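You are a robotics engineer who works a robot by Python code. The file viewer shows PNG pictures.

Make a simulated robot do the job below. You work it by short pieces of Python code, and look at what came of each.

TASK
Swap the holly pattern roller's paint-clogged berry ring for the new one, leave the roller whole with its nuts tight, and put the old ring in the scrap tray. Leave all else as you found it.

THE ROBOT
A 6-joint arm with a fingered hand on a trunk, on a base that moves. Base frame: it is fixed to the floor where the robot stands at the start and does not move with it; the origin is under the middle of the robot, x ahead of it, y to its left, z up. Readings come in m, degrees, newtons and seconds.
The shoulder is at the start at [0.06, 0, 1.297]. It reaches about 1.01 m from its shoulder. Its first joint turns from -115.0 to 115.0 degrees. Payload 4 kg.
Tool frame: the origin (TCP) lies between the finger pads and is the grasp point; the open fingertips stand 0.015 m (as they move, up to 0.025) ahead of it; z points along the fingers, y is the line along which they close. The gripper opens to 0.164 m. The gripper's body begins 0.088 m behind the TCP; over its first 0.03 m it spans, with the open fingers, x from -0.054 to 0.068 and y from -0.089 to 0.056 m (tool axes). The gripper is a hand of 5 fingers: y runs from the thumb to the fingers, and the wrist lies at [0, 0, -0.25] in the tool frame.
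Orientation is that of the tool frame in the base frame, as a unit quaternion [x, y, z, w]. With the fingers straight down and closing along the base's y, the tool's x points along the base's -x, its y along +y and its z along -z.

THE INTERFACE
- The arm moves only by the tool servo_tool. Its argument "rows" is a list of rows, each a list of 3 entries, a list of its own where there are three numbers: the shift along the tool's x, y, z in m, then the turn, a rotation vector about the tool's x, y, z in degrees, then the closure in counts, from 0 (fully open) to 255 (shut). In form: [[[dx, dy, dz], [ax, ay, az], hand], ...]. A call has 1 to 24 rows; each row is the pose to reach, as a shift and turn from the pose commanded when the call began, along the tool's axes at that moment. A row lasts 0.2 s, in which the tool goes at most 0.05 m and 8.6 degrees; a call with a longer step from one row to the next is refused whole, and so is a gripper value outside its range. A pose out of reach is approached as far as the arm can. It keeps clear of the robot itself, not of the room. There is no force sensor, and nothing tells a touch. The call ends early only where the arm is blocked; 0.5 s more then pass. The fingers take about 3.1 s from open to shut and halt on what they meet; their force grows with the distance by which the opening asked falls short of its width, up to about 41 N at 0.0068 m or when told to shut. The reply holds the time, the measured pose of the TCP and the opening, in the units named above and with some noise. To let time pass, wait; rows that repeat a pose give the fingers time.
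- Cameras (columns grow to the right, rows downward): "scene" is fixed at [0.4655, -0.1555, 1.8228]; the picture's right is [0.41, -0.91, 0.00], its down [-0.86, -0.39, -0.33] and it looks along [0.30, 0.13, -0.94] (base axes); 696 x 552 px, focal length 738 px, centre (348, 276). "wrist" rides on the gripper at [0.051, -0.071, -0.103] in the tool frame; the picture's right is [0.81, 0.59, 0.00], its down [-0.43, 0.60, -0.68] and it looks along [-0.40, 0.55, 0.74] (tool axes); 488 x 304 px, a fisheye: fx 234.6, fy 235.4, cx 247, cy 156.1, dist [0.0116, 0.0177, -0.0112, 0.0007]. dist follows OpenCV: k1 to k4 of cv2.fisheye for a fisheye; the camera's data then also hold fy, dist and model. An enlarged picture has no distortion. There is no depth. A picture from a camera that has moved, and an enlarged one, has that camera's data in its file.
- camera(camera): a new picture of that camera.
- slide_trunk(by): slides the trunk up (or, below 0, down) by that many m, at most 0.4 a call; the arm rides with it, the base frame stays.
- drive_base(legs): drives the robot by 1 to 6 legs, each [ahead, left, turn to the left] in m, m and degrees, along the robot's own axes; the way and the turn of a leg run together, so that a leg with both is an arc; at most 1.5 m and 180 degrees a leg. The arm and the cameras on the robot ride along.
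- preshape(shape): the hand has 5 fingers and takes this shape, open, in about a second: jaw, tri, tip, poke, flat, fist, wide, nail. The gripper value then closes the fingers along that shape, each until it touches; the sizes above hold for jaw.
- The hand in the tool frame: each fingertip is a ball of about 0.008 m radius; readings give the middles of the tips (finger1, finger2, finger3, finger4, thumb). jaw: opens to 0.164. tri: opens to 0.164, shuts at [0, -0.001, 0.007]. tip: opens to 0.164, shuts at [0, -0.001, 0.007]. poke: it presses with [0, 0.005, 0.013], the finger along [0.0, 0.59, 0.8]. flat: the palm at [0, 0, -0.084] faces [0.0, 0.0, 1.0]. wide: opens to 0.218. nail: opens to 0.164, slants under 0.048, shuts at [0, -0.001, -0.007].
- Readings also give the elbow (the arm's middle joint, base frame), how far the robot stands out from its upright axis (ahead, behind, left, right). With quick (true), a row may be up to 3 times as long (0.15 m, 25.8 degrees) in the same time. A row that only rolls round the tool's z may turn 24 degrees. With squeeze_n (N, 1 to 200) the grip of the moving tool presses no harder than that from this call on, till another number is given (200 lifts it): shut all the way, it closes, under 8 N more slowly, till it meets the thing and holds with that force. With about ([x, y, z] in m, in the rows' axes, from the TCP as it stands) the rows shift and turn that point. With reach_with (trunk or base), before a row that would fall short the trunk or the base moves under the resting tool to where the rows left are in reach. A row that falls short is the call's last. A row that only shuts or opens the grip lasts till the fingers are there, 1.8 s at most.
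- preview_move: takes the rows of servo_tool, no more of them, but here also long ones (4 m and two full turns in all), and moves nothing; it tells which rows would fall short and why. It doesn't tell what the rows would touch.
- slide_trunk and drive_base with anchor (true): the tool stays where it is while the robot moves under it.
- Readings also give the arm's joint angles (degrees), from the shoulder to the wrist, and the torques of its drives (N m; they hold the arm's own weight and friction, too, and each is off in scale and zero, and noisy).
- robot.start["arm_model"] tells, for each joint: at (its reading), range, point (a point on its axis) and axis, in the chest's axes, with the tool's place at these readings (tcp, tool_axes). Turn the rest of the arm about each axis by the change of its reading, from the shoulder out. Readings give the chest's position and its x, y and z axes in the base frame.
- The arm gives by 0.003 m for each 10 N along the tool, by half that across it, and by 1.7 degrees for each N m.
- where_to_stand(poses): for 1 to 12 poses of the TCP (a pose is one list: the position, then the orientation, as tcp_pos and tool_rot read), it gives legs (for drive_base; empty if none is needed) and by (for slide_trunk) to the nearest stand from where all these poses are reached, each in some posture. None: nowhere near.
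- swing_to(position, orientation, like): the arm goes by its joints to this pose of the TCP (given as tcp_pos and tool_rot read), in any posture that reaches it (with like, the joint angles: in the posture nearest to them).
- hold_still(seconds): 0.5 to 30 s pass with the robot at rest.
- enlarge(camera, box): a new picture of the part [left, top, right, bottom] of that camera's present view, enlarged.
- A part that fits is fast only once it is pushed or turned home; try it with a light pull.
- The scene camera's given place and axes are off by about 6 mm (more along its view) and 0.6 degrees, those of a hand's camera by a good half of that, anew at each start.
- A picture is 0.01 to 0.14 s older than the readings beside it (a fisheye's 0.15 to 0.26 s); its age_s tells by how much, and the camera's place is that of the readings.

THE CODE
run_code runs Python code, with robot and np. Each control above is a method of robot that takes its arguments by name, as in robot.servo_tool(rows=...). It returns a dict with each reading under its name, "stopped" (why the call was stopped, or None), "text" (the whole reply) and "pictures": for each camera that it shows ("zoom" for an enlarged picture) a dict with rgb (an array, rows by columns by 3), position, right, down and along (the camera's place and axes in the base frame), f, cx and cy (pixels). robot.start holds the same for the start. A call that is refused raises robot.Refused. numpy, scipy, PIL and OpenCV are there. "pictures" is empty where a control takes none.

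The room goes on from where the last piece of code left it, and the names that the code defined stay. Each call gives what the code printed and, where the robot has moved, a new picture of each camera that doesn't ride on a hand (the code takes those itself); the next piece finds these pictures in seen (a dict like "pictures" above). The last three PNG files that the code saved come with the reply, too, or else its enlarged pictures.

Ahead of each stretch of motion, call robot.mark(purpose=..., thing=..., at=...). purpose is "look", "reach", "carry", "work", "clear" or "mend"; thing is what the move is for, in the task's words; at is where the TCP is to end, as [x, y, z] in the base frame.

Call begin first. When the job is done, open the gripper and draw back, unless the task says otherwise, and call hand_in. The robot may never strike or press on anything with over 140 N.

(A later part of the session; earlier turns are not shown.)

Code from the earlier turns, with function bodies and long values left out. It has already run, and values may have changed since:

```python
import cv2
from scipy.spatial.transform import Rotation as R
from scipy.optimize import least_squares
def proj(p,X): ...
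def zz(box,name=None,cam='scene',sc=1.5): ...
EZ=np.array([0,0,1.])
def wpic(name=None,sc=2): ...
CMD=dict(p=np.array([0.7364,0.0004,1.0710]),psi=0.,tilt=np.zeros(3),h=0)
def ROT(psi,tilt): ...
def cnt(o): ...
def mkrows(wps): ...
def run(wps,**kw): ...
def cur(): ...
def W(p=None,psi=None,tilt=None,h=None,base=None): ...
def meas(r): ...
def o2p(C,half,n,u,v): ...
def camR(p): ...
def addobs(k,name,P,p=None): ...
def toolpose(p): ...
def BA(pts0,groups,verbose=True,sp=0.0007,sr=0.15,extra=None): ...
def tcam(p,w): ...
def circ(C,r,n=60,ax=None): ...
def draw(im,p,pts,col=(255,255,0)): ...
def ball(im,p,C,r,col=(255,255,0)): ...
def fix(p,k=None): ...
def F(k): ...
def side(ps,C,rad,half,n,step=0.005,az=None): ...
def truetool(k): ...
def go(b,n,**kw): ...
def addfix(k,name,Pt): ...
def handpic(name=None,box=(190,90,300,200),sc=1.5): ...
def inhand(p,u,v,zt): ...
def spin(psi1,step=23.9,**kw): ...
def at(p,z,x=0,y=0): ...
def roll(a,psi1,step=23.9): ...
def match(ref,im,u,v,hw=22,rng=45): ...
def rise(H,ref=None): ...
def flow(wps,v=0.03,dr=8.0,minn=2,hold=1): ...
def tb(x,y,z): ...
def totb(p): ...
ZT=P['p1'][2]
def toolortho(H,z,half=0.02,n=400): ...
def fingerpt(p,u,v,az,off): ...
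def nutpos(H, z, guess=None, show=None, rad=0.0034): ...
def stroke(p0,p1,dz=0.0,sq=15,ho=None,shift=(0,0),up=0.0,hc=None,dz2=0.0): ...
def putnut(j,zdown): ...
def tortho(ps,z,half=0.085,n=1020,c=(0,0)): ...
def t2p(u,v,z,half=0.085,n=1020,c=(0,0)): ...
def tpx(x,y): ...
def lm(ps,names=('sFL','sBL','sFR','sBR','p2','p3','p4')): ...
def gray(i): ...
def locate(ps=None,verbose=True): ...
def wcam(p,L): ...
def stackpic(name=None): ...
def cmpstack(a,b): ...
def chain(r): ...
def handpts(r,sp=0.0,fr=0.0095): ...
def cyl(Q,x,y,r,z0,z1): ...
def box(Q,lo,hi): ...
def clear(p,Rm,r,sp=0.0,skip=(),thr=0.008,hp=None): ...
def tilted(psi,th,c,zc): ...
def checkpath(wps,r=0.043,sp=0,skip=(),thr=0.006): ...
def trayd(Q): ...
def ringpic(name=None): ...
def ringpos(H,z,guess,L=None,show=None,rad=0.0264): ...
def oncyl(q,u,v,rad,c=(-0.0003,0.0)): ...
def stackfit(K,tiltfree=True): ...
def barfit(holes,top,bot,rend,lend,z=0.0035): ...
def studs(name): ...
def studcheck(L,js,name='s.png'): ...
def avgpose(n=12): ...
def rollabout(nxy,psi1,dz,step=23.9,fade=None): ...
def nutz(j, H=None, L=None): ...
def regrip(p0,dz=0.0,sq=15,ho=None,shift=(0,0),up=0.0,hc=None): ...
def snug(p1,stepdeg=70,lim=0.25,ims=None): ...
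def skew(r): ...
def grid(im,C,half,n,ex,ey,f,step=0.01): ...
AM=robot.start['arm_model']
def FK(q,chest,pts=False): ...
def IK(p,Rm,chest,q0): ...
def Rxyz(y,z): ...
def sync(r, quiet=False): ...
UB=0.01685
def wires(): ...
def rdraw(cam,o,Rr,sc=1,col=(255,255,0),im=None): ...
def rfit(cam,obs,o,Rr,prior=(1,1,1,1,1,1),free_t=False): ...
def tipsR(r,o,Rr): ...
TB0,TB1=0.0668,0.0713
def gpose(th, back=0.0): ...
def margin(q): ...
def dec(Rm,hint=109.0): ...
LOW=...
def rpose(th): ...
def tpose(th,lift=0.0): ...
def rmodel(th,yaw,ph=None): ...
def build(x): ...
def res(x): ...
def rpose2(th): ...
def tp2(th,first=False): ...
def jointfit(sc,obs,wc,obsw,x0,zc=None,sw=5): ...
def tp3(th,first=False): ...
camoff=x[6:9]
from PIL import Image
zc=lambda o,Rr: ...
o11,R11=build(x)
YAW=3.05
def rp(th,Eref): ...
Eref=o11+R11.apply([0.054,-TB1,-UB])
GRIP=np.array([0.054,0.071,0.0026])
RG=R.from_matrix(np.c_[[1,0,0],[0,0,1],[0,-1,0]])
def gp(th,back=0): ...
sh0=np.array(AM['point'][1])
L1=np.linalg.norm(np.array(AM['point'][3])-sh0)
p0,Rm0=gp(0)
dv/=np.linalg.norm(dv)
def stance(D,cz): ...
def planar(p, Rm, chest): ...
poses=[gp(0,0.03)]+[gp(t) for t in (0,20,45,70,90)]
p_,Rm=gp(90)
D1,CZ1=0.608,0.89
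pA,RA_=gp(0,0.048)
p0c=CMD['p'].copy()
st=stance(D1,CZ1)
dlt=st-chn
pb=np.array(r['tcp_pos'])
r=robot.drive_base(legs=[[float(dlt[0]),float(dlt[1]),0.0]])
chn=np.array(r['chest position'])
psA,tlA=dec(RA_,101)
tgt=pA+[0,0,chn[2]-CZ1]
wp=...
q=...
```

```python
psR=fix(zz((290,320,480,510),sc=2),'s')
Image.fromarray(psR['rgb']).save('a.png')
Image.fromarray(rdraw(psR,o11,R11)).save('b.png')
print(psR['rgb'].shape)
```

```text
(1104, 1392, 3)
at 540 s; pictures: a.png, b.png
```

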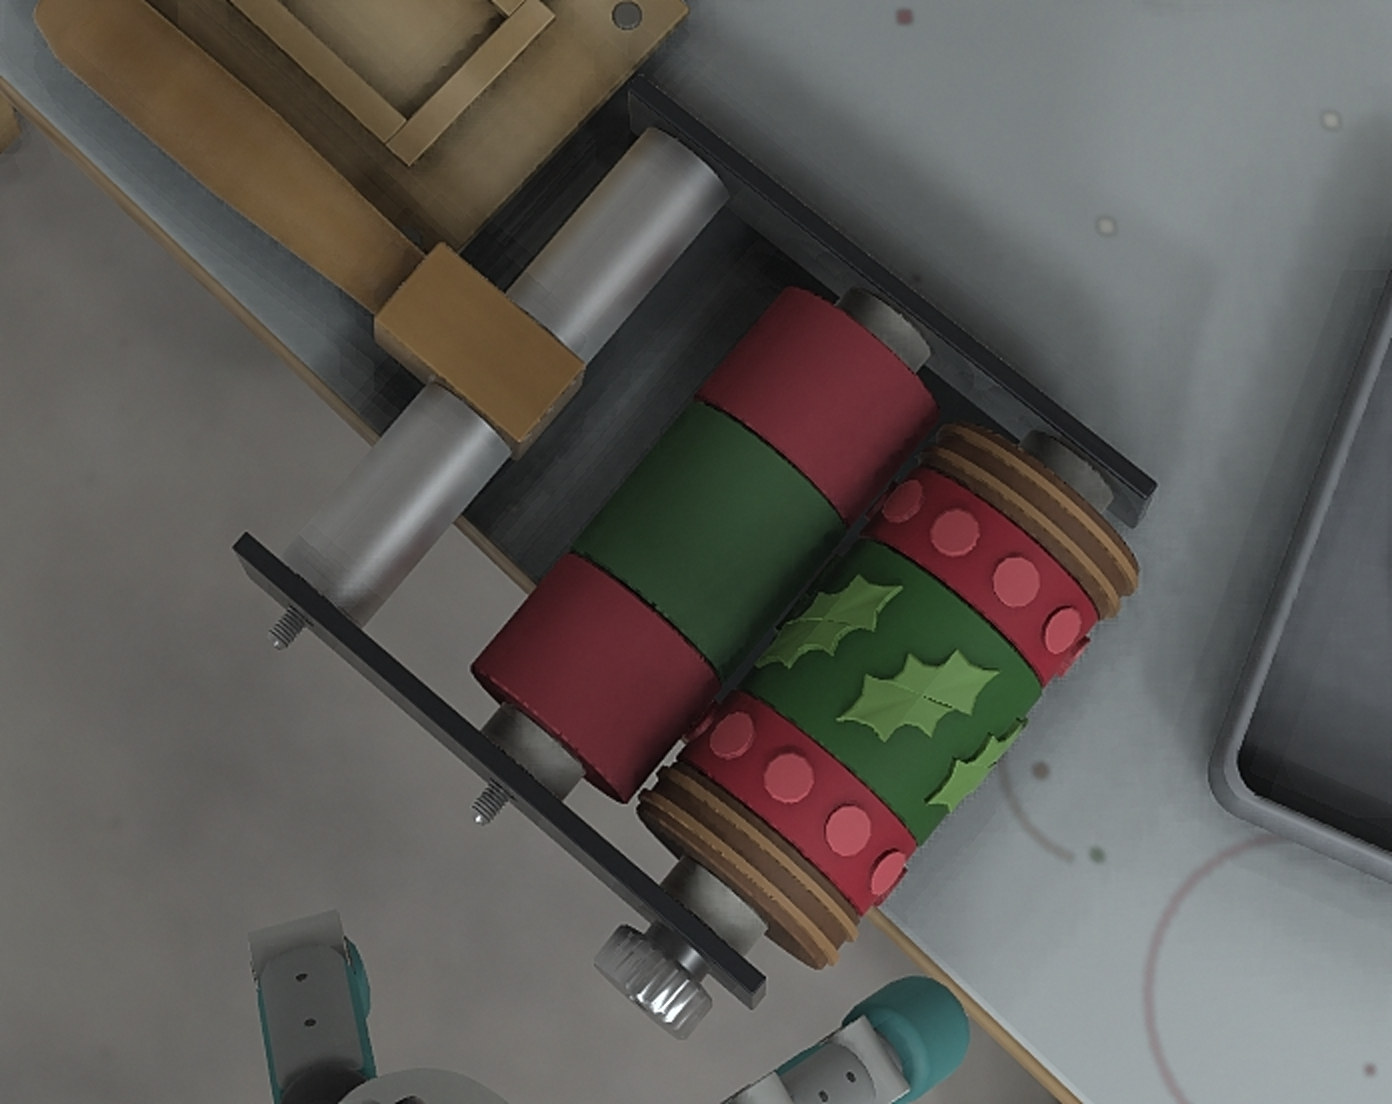

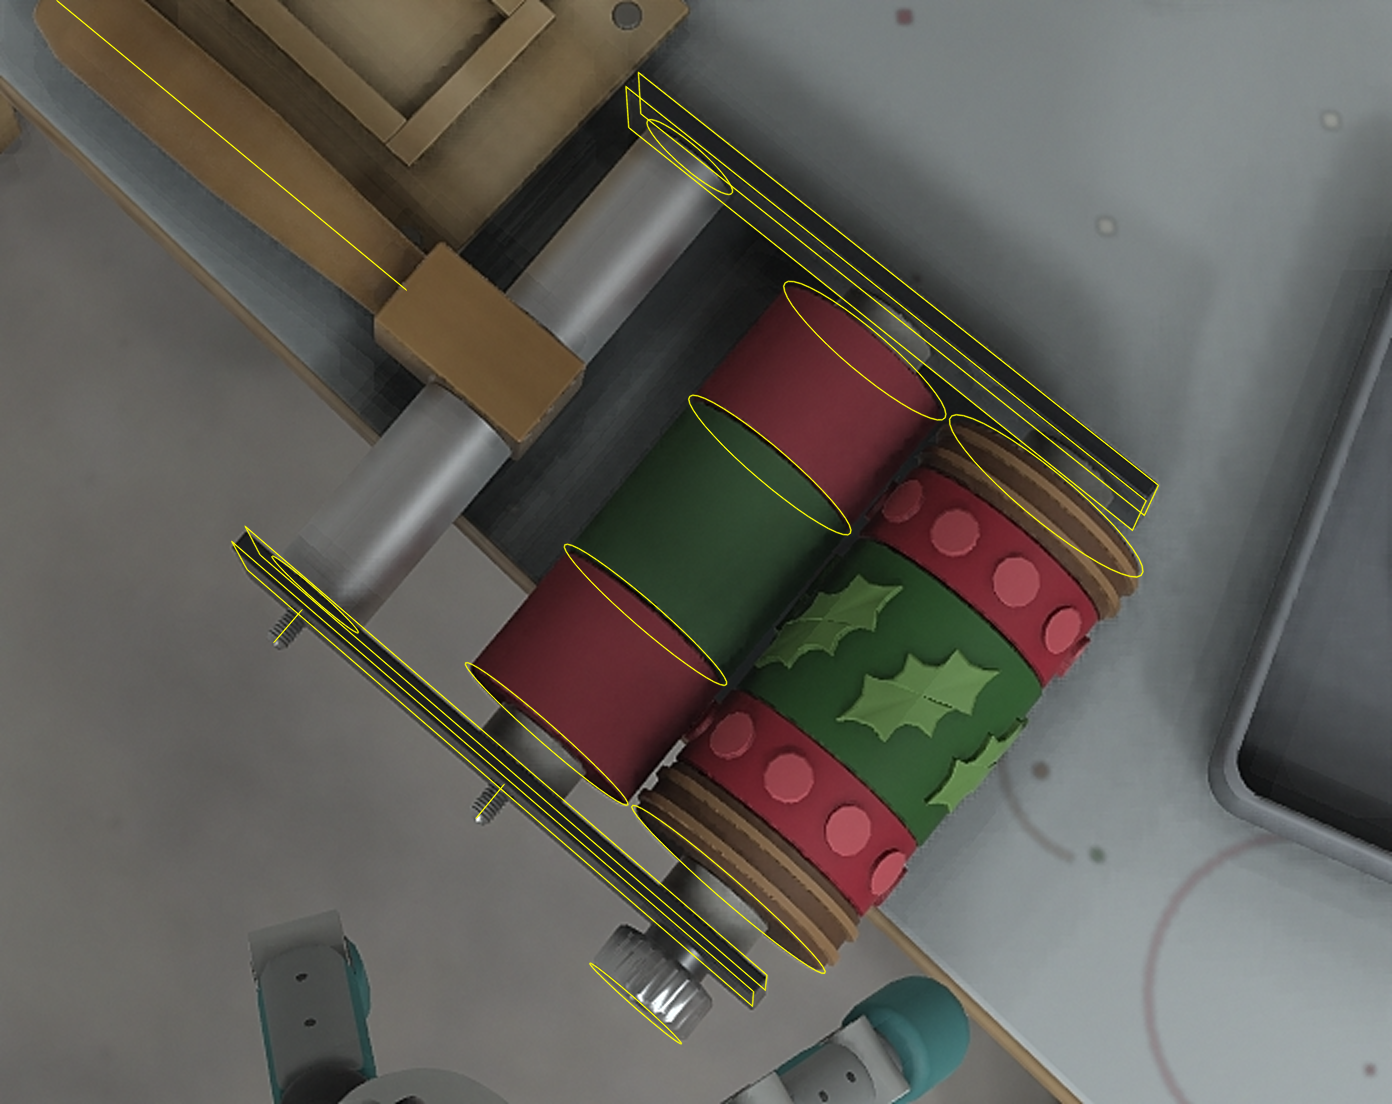

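```python
SH=chn+np.array([0.0583,-0.001,0])
def inplane(p,th):
    d=np.array(p)-SH;d[2]=0;d/=np.linalg.norm(d);return -np.cross(EZ,d)*th
wp0=flow([W((CMD['p']+tgt)/2+dv*0.0,psi=(16+psA)/2,tilt=tlA/2,h=cnt(0.085)),W(tgt,psi=psA,tilt=tlA,h=cnt(0.056))],v=0.03,dr=8.0,hold=0)
wp=[(p_,ps_,inplane(p_,np.linalg.norm(t_)),h_) for p_,ps_,t_,h_ in wp0]
q=r['joint angles']
for w_ in wp[::2]+wp[-1:]:
    q,c=IK(w_[0],ROT(w_[1],w_[2]),chn,q);print(np.array(totb(w_[0])).round(3),q,c)
print(len(wp),wp[-1],tlA)
print(robot.preview_move(rows=mkrows(wp))['text'])
```

```text
[-0.21  -0.321  0.929] [ 23.   21.8   0.  107.3  -0.1  48.8 -94.9] 0.0
[-0.205 -0.315  0.94 ] [ 22.3  16.8   0.  113.4  -0.1  39.3 -86.2] 0.0
[-0.201 -0.309  0.951] [ 21.6  12.4   0.  119.2  -0.2  29.5 -77.5] 0.0
[-0.196 -0.302  0.962] [ 20.9   8.7   0.  124.7  -0.2  19.4 -68.8] 0.0
[-0.192 -0.296  0.973] [ 20.2   5.9   0.  129.7  -0.5   8.8 -59.9] 0.0
[-0.187 -0.29   0.984] [ 19.5   4.1   0.  134.2   1.8  -2.4 -53.6] 0.0
[-0.183 -0.284  0.995] [ 18.9   3.6   0.  138.1   0.3 -14.1 -43.4] 0.0
[-0.178 -0.278  1.006] [ 18.2   4.4   0.  141.2   0.1 -26.4 -34.7] 0.0
[-0.174 -0.272  1.017] [ 17.6   6.8   0.  143.3   0.1 -39.3 -26. ] 0.0
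[-0.169 -0.266  1.028] [ 17.   10.5   0.  144.3   0.  -52.4 -17.4] 0.0
[-0.165 -0.26   1.038] [ 16.4  15.3   0.  144.1   0.  -65.3  -8.8] 0.0
[-0.163 -0.257  1.044] [ 16.1  17.8   0.  143.6   0.  -71.3  -4.8] 0.0
[-0.163 -0.257  1.044] [ 16.1  17.8   0.  143.6   0.  -71.3  -4.8] 0.0
23 (array([ 0.5159, -0.1077,  1.0437]), np.float64(101.43611747908159), array([-24.994 , -86.4598,   0.    ]), np.float64(168.0)) [-24.9374 -86.4762   0.    ]
would fall short: row 11, 12 (row 11: the arm can't take that pose from this posture; short by 0.003 m and 3.0 degrees; another posture of the arm reaches the last pose; with reach_with the robot looks for a place from which the rows are in reach)
fingertips at the last pose, as now bent (base frame): [[0.53, 0.002, 1.0], [0.529, -0.063, 1.099], [0.507, -0.142, 1.104], [0.47, -0.213, 1.019], [0.516, -0.113, 0.975]]
at 540 s; pictures: scene
```

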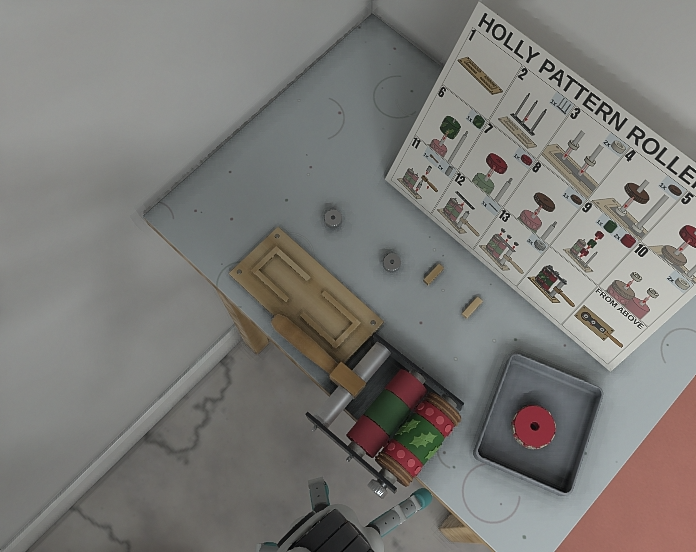

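```python
def mk(dl,n):
    a=cur();b=W(tgt,psi=psA,tilt=tlA,h=cnt(0.056));out=[]
    for k in range(1,n+1):
        s=k/n
        p_=a[0]*(1-s)+b[0]*s;th=90*s;t_=inplane(p_,th);t_=R.from_rotvec(EZ*np.radians(dl*np.sin(np.pi*s))).apply(t_)
        out.append((p_,a[1]*(1-s)+b[1]*s,t_,a[3]+(b[3]-a[3])*s))
    return out
for n in (20,21,22):
    for dl in (-0.6,-0.3,0,0.3,0.6):
        print(n,dl,robot.preview_move(rows=mkrows(mk(dl,n)))['text'][:110].replace('\n',' '))
```

```text
20 -0.6 every row is in reach fingertips at the last pose, as now bent (base frame): [[0.53, 0.002, 1.0], [0.529, -0.0
20 -0.3 every row is in reach fingertips at the last pose, as now bent (base frame): [[0.53, 0.002, 1.0], [0.529, -0.0
20 0 would fall short: row 10, 11 (row 10: the arm can't take that pose from this posture; short by 0.005 m and 5.0
20 0.3 would fall short: row 10, 11, 12, 13, 14, 15, 16, 17, 18, 19, 20 (row 10: the arm can't take that pose from th
20 0.6 would fall short: row 10, 11, 12, 13, 14, 15, 16, 17, 18, 19, 20 (row 10: the arm can't take that pose from th
21 -0.6 every row is in reach fingertips at the last pose, as now bent (base frame): [[0.53, 0.002, 1.0], [0.529, -0.0
21 -0.3 every row is in reach fingertips at the last pose, as now bent (base frame): [[0.53, 0.002, 1.0], [0.529, -0.0
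21 0 every row is in reach fingertips at the last pose, as now bent (base frame): [[0.53, 0.002, 1.0], [0.529, -0.0
21 0.3 would fall short: row 11, 12, 13, 14, 15, 16, 17, 18, 19, 20, 21 (row 11: the arm can't take that pose from th
21 0.6 would fall short: row 11, 12, 13, 14, 15, 16, 17, 18, 19, 20, 21 (row 11: the arm can't take that pose from th
22 -0.6 every row is in reach fingertips at the last pose, as now bent (base frame): [[0.53, 0.002, 1.0], [0.529, -0.0
22 -0.3 every row is in reach fingertips at the last pose, as now bent (base frame): [[0.53, 0.002, 1.0], [0.529, -0.0
22 0 every row is in reach fingertips at the last pose, as now bent (base frame): [[0.53, 0.002, 1.0], [0.529, -0.0
22 0.3 would fall short: row 11, 12, 13, 14 (row 11: the arm can't take that pose from this posture; short by 0.006 m
22 0.6 would fall short: row 11, 12, 13, 14, 15, 16, 17, 18, 19, 20, 21, 22 (row 11: the arm can't take that pose fro
at 540 s; pictures: scene
```

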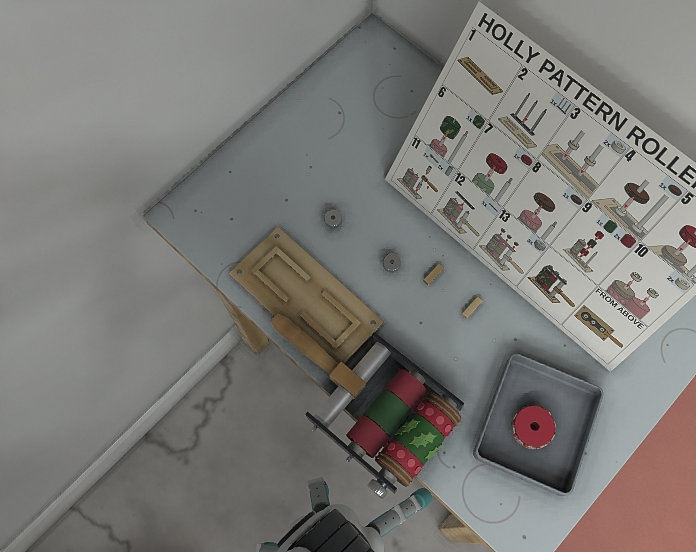

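```python
wp=mk(-0.4,21)
print(robot.preview_move(rows=mkrows(wp))['text'][:60])
r=run(wp+[wp[-1]]);meas(r);print(r['joint angles'],totb(r['tcp_pos']))
pb=np.array(r['tcp_pos'])
r=robot.slide_trunk(by=float(CZ1-r['chest position'][2]));sync(r)
CMD['p']=CMD['p']+np.array(r['tcp_pos'])-pb
tipsR(r,o11+camoff,R11)
H=wpic();Image.fromarray(rdraw(fix(H),o11+camoff,R11,sc=2.5)).save('w.png')
ps=fix(zz((290,340,480,530),sc=1.5),'s');Image.fromarray(rdraw(ps,o11,R11)).save('a.png')
```

```text
every row is in reach
fingertips at the last pose, as now be
t 545.1 cmd [ 0.5159 -0.1077  1.0437] 101.4 dp mm [-4.6  3.9  1.4] drot [-0.6   0.21 -0.32] open 0.0561 j7 -4.8 tq [-0.04, -13.22, -0.13, -5.15, -0.17, -1.36, 0.03]
[16.1, 17.0, 0.0, 144.8, -0.5, -72.3, -4.8] [-0.1684 -0.2545  1.0451]
None t 548.1 tcp [0.5094, -0.1043, 0.8471] drot [-0.44  0.17 -0.4 ] base [-0.0794, 0.0498, -0.4] chest [-0.0817, 0.0503, 0.8901] [16.1, 16.8, 0.0, 144.9, -0.5, -72.2, -4.9]
r [0.1164 0.0355 0.035  0.114  0.0357] z [-0.0092  0.0054  0.0055 -0.0057  0.0072] az [ -18.   54.  125. -162.  -89.]
[[164. 134. -36.]
 [ 75. 120.  32.]
 [ 35. 120.  32.]
 [-55. 130. -29.]
 [ 54. 118. -32.]]
at 548 s; pictures: scene, w.png, a.png
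```

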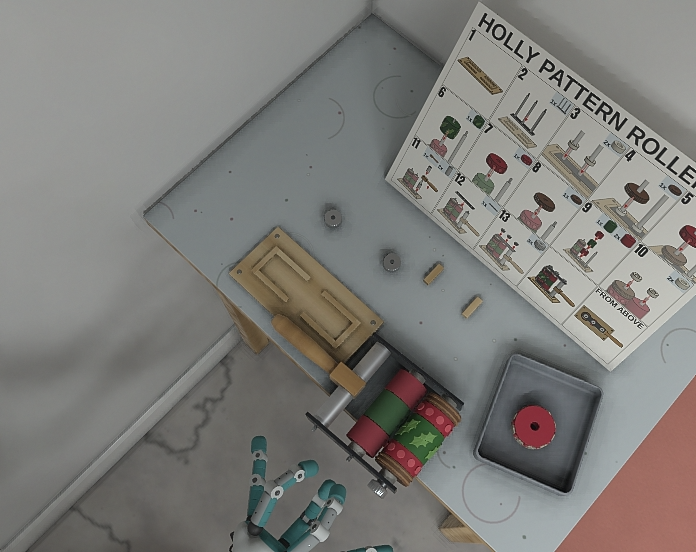

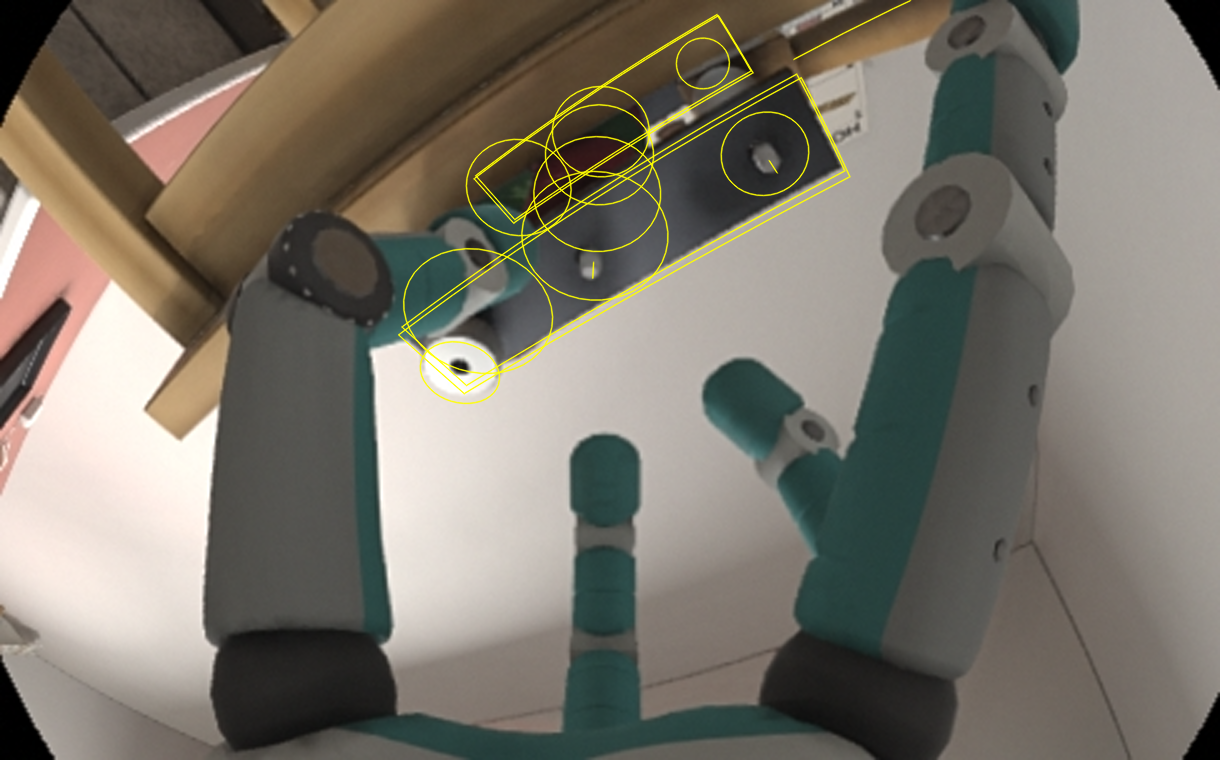

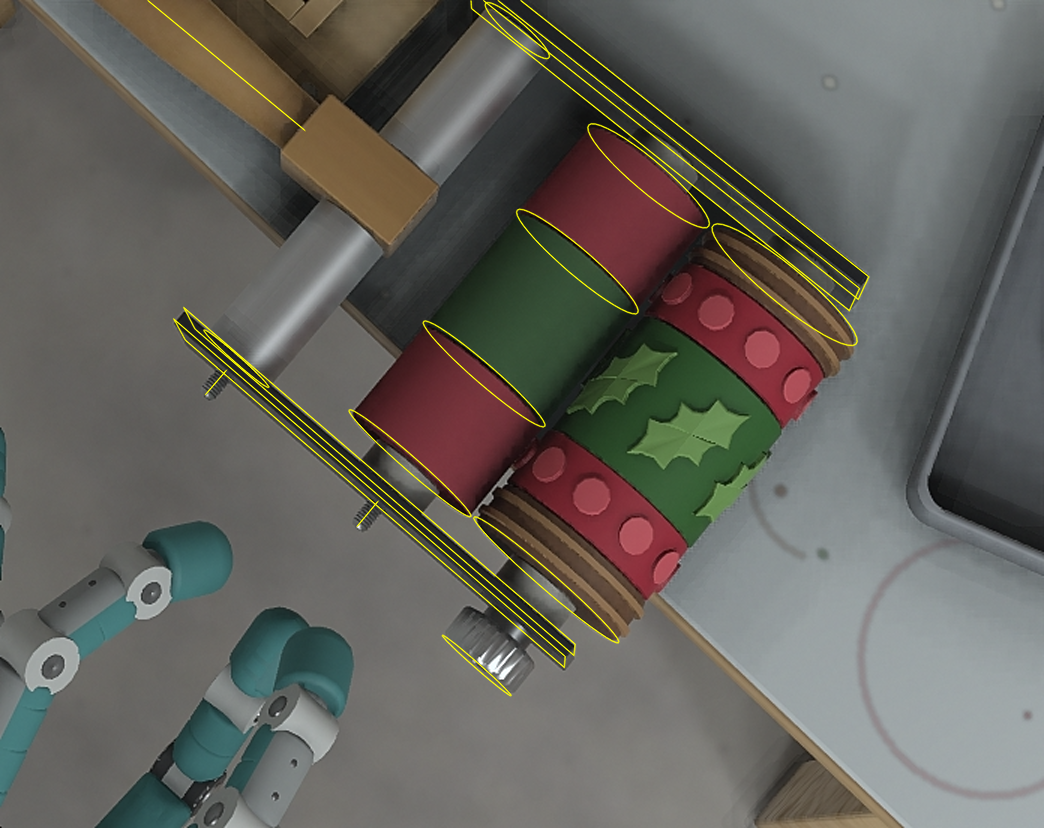

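```python
tv=R11.apply([0,1,0])
robot.mark(purpose='mend',thing='holly pattern roller',at=[float(v) for v in gp(0)[0]])
r=run(flow([W(CMD['p']-tv*0.0505)],v=0.015,hold=1));meas(r)
tipsR(r,o11+camoff,R11)
H=wpic();Image.fromarray(rdraw(fix(H),o11+camoff,R11,sc=2.5)).save('w.png')
ps=fix(zz((310,400,420,510),sc=1.5),'s');Image.fromarray(ps['rgb']).save('a.png')
Hz=zz((170,60,370,230),'b.png',cam='wrist',sc=2.5)
```

```text
t 549.3 cmd [ 0.5625 -0.1222  0.8458] 101.4 dp mm [-4.2  3.  -0.6] drot [-0.44  0.17 -0.4 ] open 0.0561 j7 -4.9 tq [-0.02, -16.18, -0.13, -5.48, -0.19, -1.32, 0.05]
r [0.1164 0.0355 0.035  0.114  0.0357] z [-0.0092  0.0054  0.0055 -0.0057  0.0072] az [ -18.   54.  125. -162.  -89.]
[[163.  83. -38.]
 [ 75.  69.  30.]
 [ 34.  68.  30.]
 [-56.  79. -31.]
 [ 53.  66. -34.]]
at 549 s; pictures: scene, w.png, a.png, b.png
```

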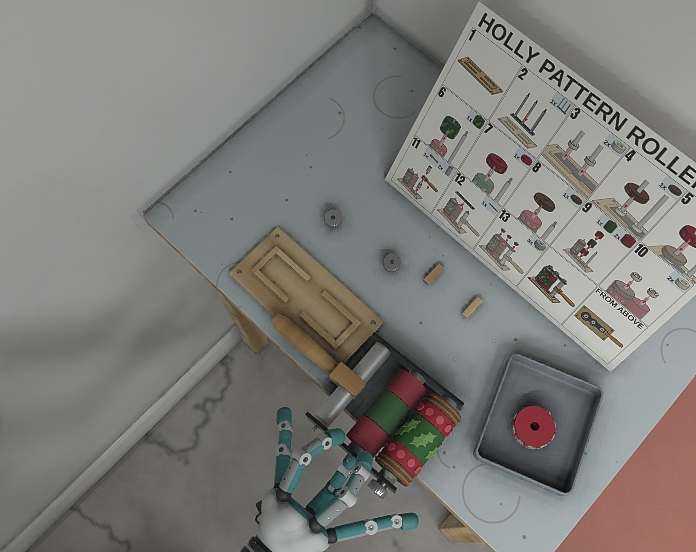

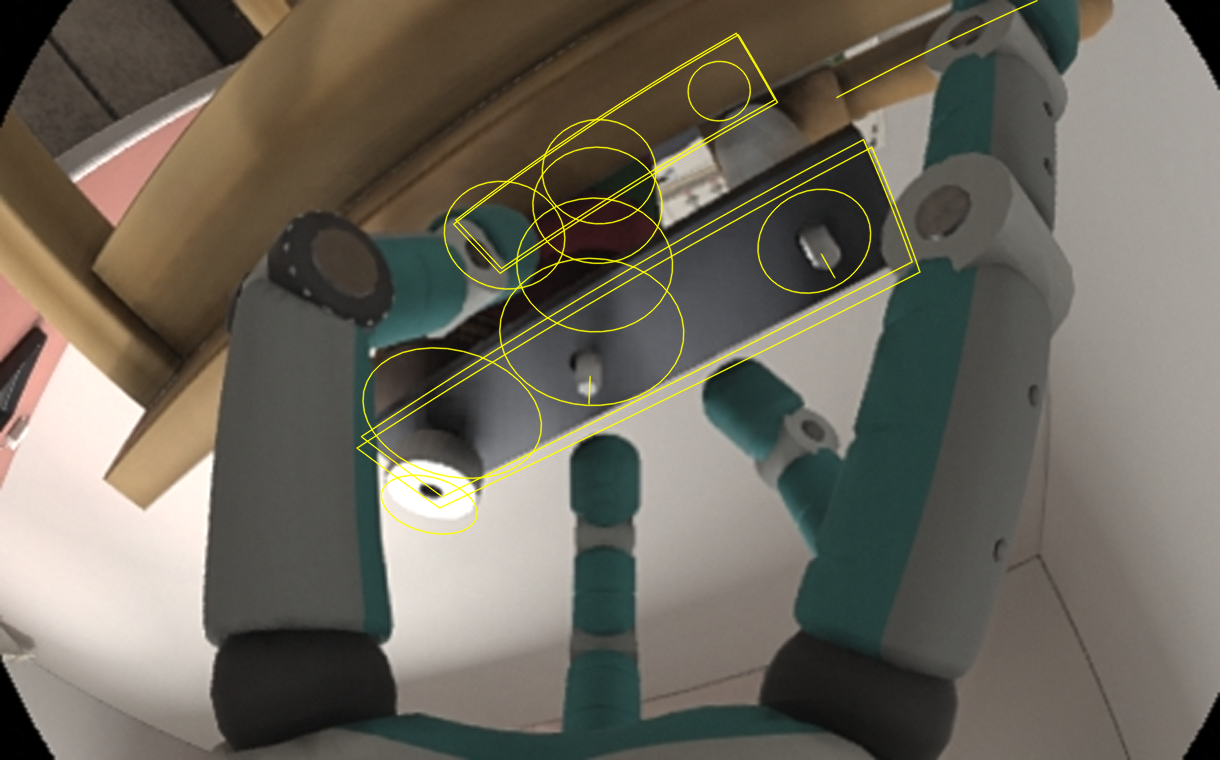

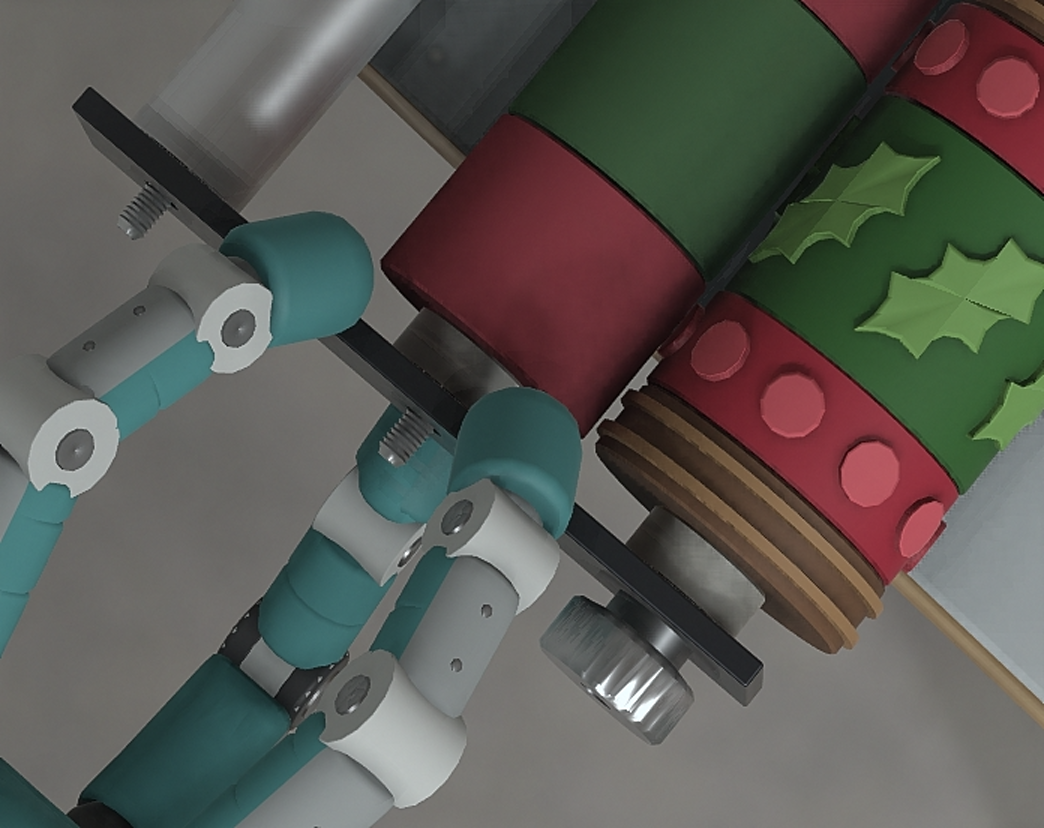

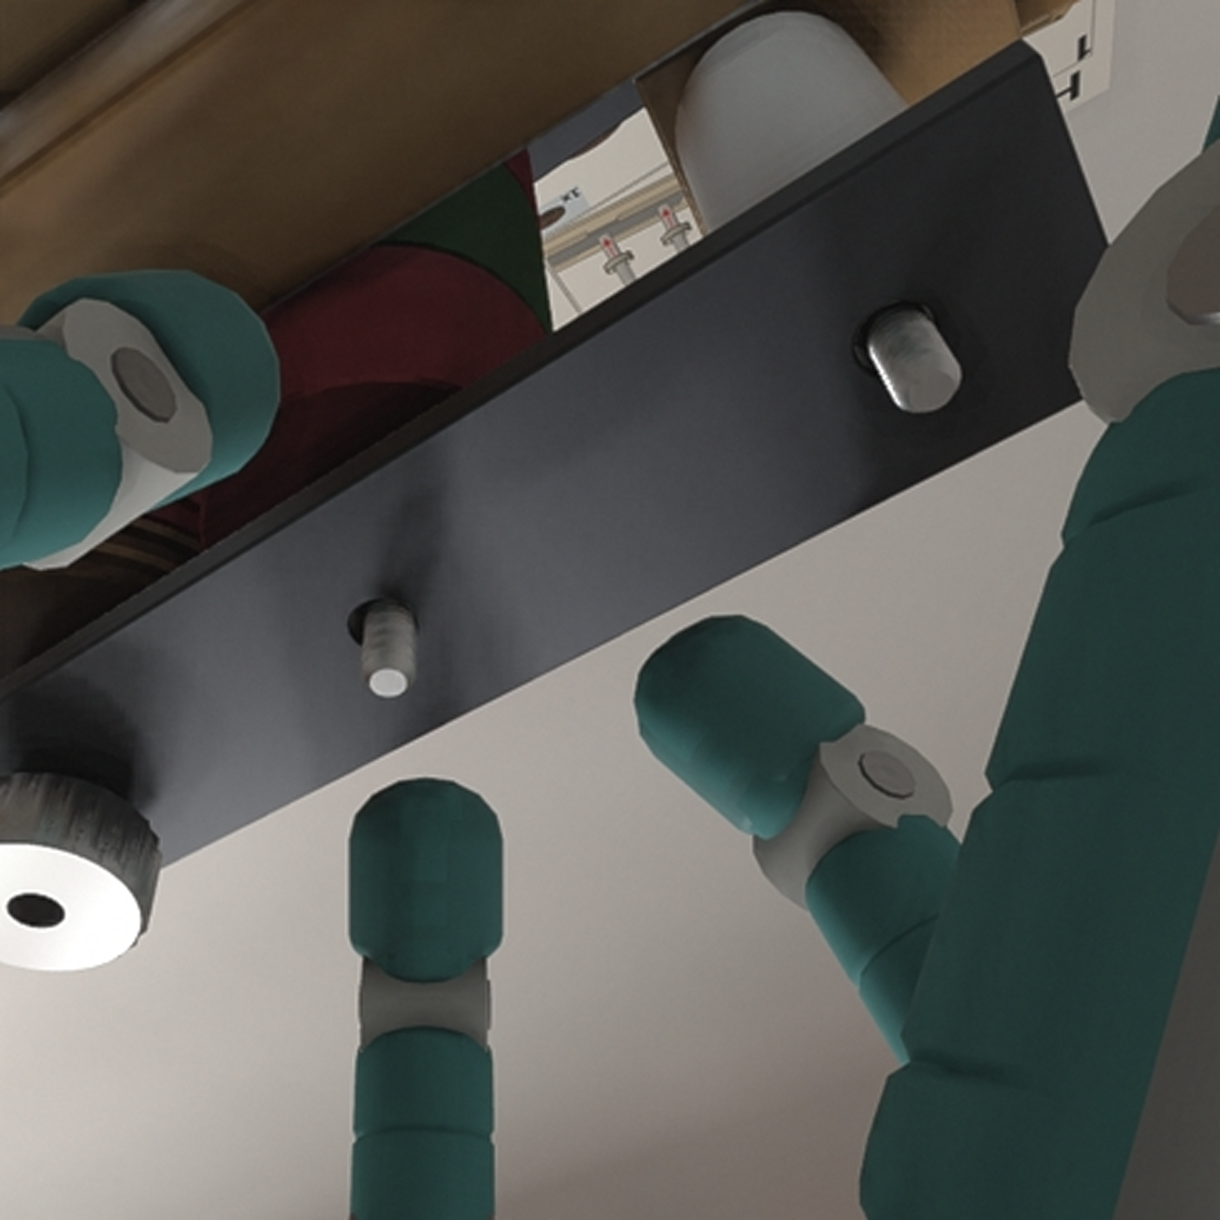

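```python
Hz2=fix(Hz)
obsw=[((0.0524,0.0802,0),(389,682)),((0.1127,0.0802,0),(925,387)),((0,0.0879,0),(35,909)),((0.1317,0.0713,-0.01685),(1039,59)),((0.1317,0.0668,-0.01685),(1023,41))]
edges=[(0.01685,0.0713,(163,866)),(0.01685,0.0713,(1081,403)),(-0.01685,0.0713,(0,697))]
def wres(x,cam,o,Rr,obsw,edges):
    oo=o+Rr.apply(x[:3]);Rq=Rr*R.from_rotvec(x[3:6])
    e=list((proj(cam,Rq.apply([a for a,b in obsw])+oo)-np.array([b for a,b in obsw])).ravel()/3)
    for u_,t_,px in edges:
        A_,B_=proj(cam,Rq.apply([[0.0,t_,u_],[0.12,t_,u_]])+oo);n_=np.array([-(B_-A_)[1],(B_-A_)[0]]);n_/=np.linalg.norm(n_);e.append((np.array(px)-A_)@n_/2)
    return np.r_[e,x[3:6]/0.01,x[:3]/0.004]
so=least_squares(wres,np.zeros(6),args=(Hz2,o11+camoff,R11,obsw,edges),x_scale=0.001);print(so.x[:3]*1000,np.degrees(so.x[3:]),so.cost,np.sqrt(np.diag(np.linalg.inv(so.jac.T@so.jac)))[:3]*1000)
oW=o11+camoff+R11.apply(so.x[:3]);RW=R11*R.from_rotvec(so.x[3:])
tipsR(r,oW,RW)
T=R.from_quat(r['tool_rot']).apply(np.array(r['fingertips']))+r['tcp_pos']
im=rdraw(ps,o11,R11)
for Tt,col in ((T-camoff,(0,255,255)),(R11.apply(RW.inv().apply(T-oW))+o11,(255,0,255))):
    for X in Tt:
        uv=proj(ps,X)[0];rad=0.008*ps['f']/np.dot(X-ps['position'],ps['along']);cv2.circle(im,(int(uv[0]),int(uv[1])),int(rad),col,1,cv2.LINE_AA)
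Image.fromarray(im).save('a.png')
im=rdraw(Hz2,oW,RW)
for X in T:
    uv=proj(Hz2,X)[0];dd=np.dot(X-Hz2['position'],Hz2['along'])
    if dd>0.02: cv2.circle(im,(int(uv[0]),int(uv[1])),int(0.008*Hz2['f']/dd),(255,0,255),1,cv2.LINE_AA)
Image.fromarray(im).save('b.png')
```

```text
[ 0.2216 -3.9086 -1.134 ] [-0.0497  0.4096  0.0066] 8.350110589989981 [0.383  0.4024 0.6374]
r [0.1164 0.0355 0.035  0.114  0.0357] z [-0.0092  0.0054  0.0055 -0.0057  0.0072] az [ -18.   54.  125. -162.  -89.]
[[163.  87. -35.]
 [ 74.  73.  31.]
 [ 33.  72.  32.]
 [-56.  83. -30.]
 [ 53.  70. -33.]]
at 549 s; pictures: a.png, b.png
```

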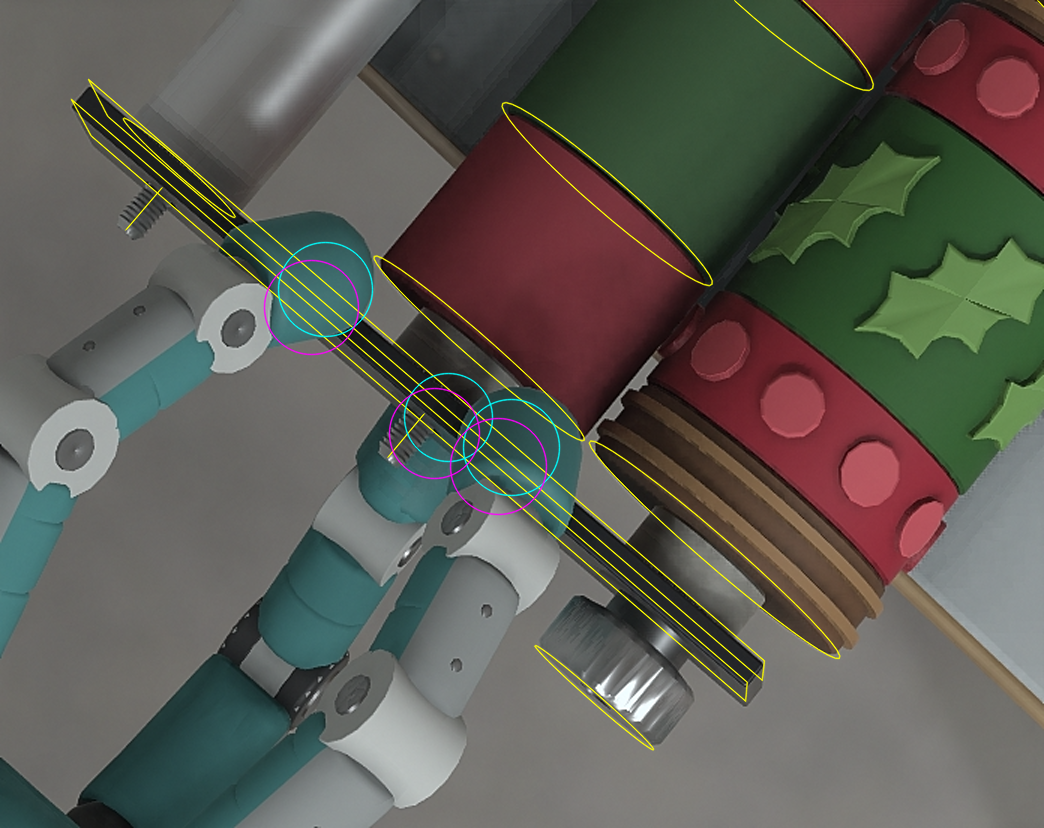

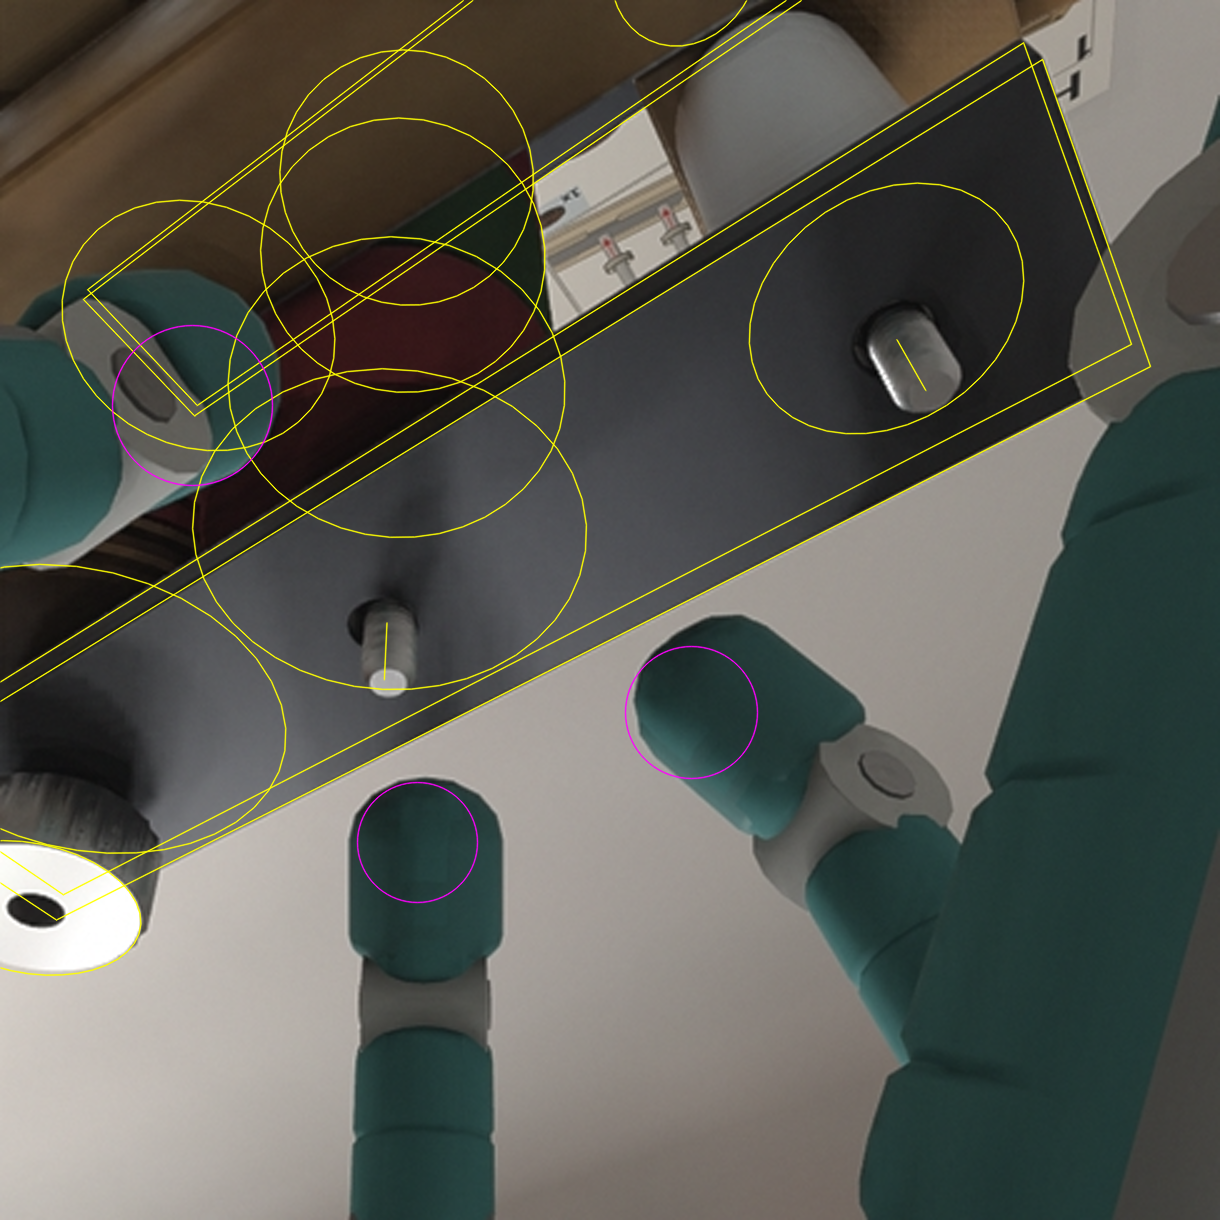

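```python
a=W(CMD['p']+tv*0.0012,h=cnt(0.046));b=W(h=cnt(0.029),base=a)
r=run([a,b],squeeze_n=24);meas(r)
tipsR(r,o11+camoff,R11);print((np.array(r['fingertips'])*1000).round(1))
ps=fix(zz((310,400,420,510),sc=1.5),'s');Image.fromarray(ps['rgb']).save('a.png')
Hz=zz((170,60,370,230),'b.png',cam='wrist',sc=2)
```

```text
t 550.8 cmd [ 0.5613 -0.1218  0.8458] 101.4 dp mm [-3.3  3.9 -0.6] drot [-0.31  0.18 -0.31] open 0.0351 j7 -4.8 tq [-0.31, -17.24, -0.19, -5.53, -0.08, -1.74, 0.06]
r [0.1086 0.0225 0.0225 0.1086 0.0242] z [-0.0012  0.0052  0.005  -0.0021  0.0058] az [ -18.   64.  119. -162.  -88.]
[[157.  76. -35.]
 [ 65.  69.  21.]
 [ 44.  70.  21.]
 [-50.  76. -29.]
 [ 55.  69. -23.]]
[[ 103.1  -34.1   -1.2]
 [   9.9   20.2    5.2]
 [ -11.    19.6    5. ]
 [-103.5  -33.    -2.1]
 [   0.9  -24.2    5.8]]
at 551 s; pictures: scene, a.png, b.png
```

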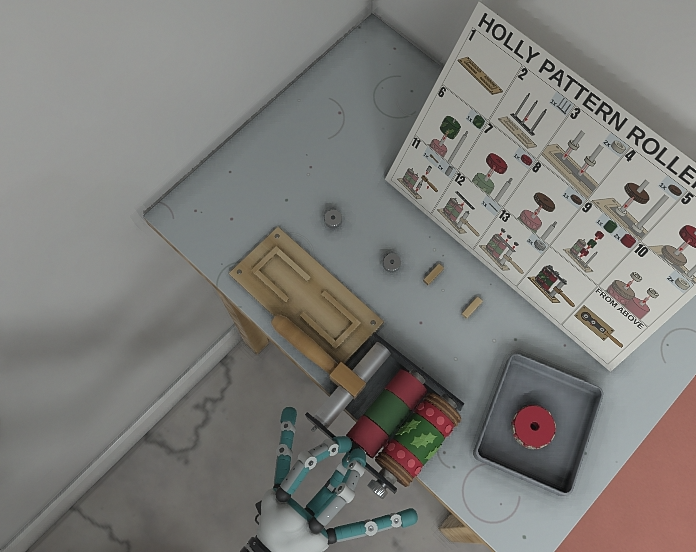

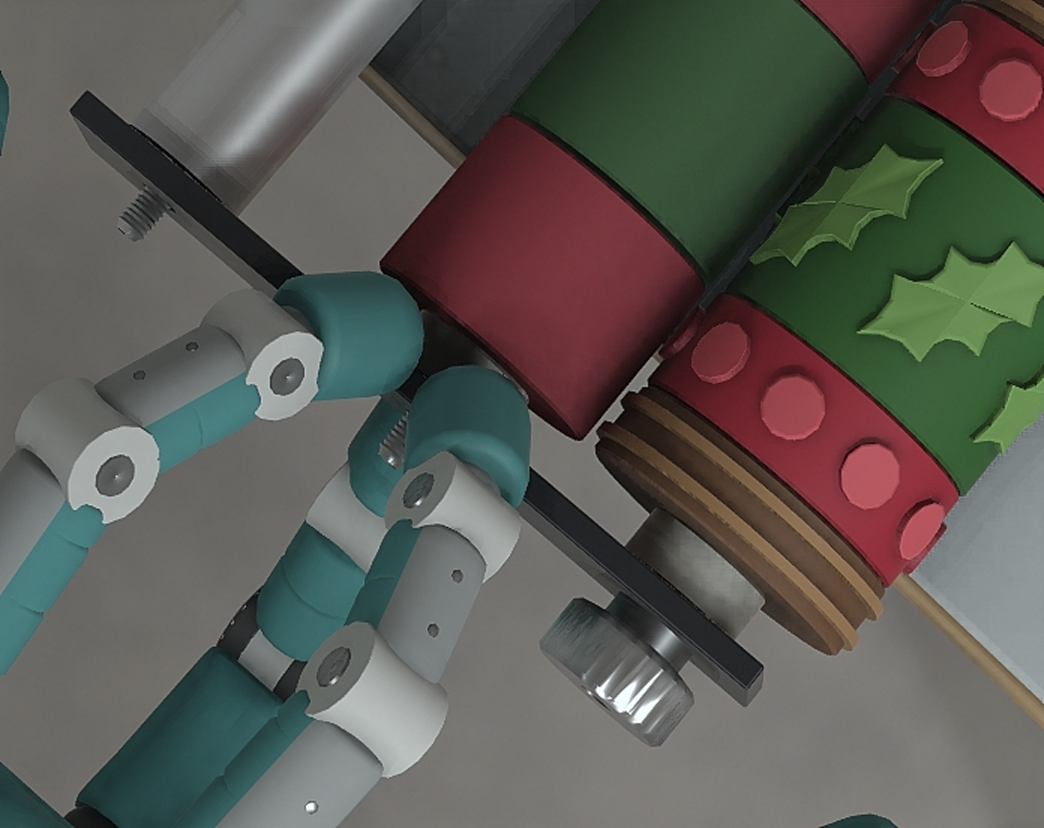

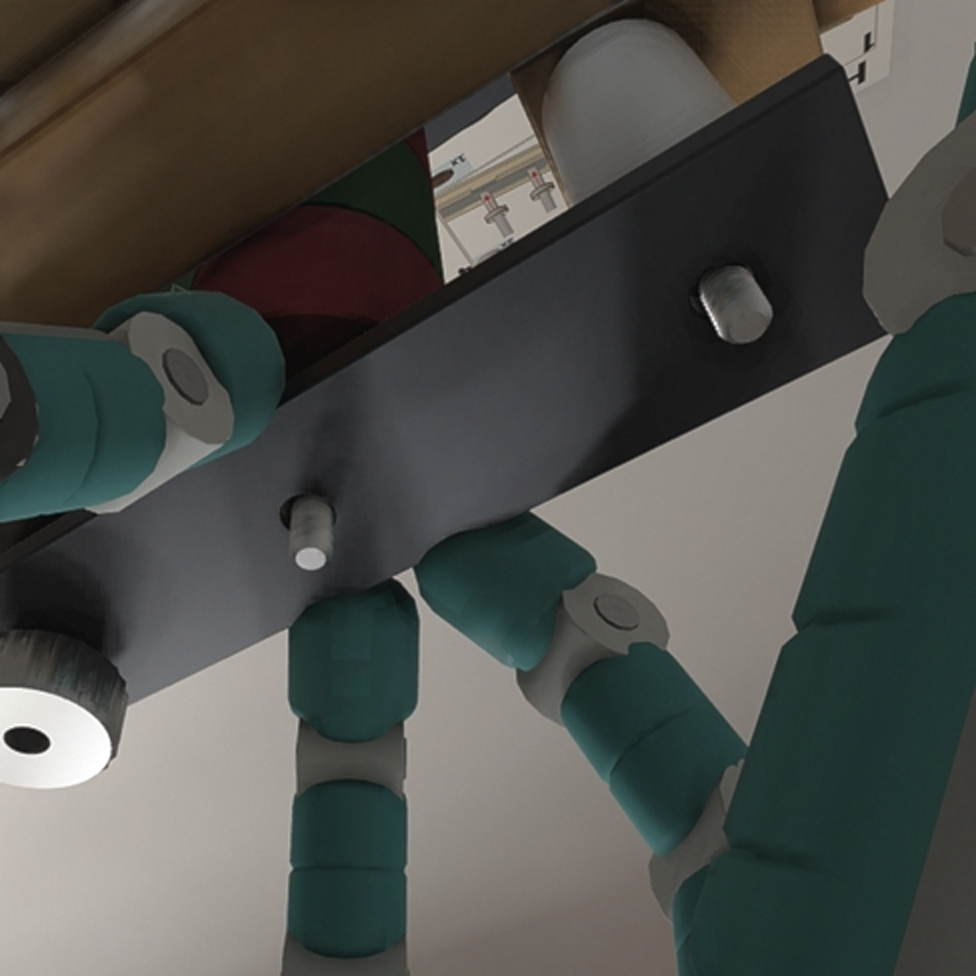

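```python
r2=robot.hold_still(seconds=1.5);print(r2['time_s'],r2['opening'],(np.array(r2['fingertips'])*1000).round(1).tolist(),r2['joint torques'])
ps=fix(zz((310,400,420,510),sc=1.2),'s');Image.fromarray(ps['rgb']).save('a.png')
```

```text
552.3 0.0346 [[99.7, -32.5, 0.1], [10.8, 19.3, 5.1], [-11.1, 18.5, 5.0], [-89.0, -28.5, 5.3], [-0.8, -25.1, 5.8]] [-0.28, -16.19, -0.14, -5.62, -0.15, -1.63, 0.02]
at 552 s; pictures: scene, a.png
```

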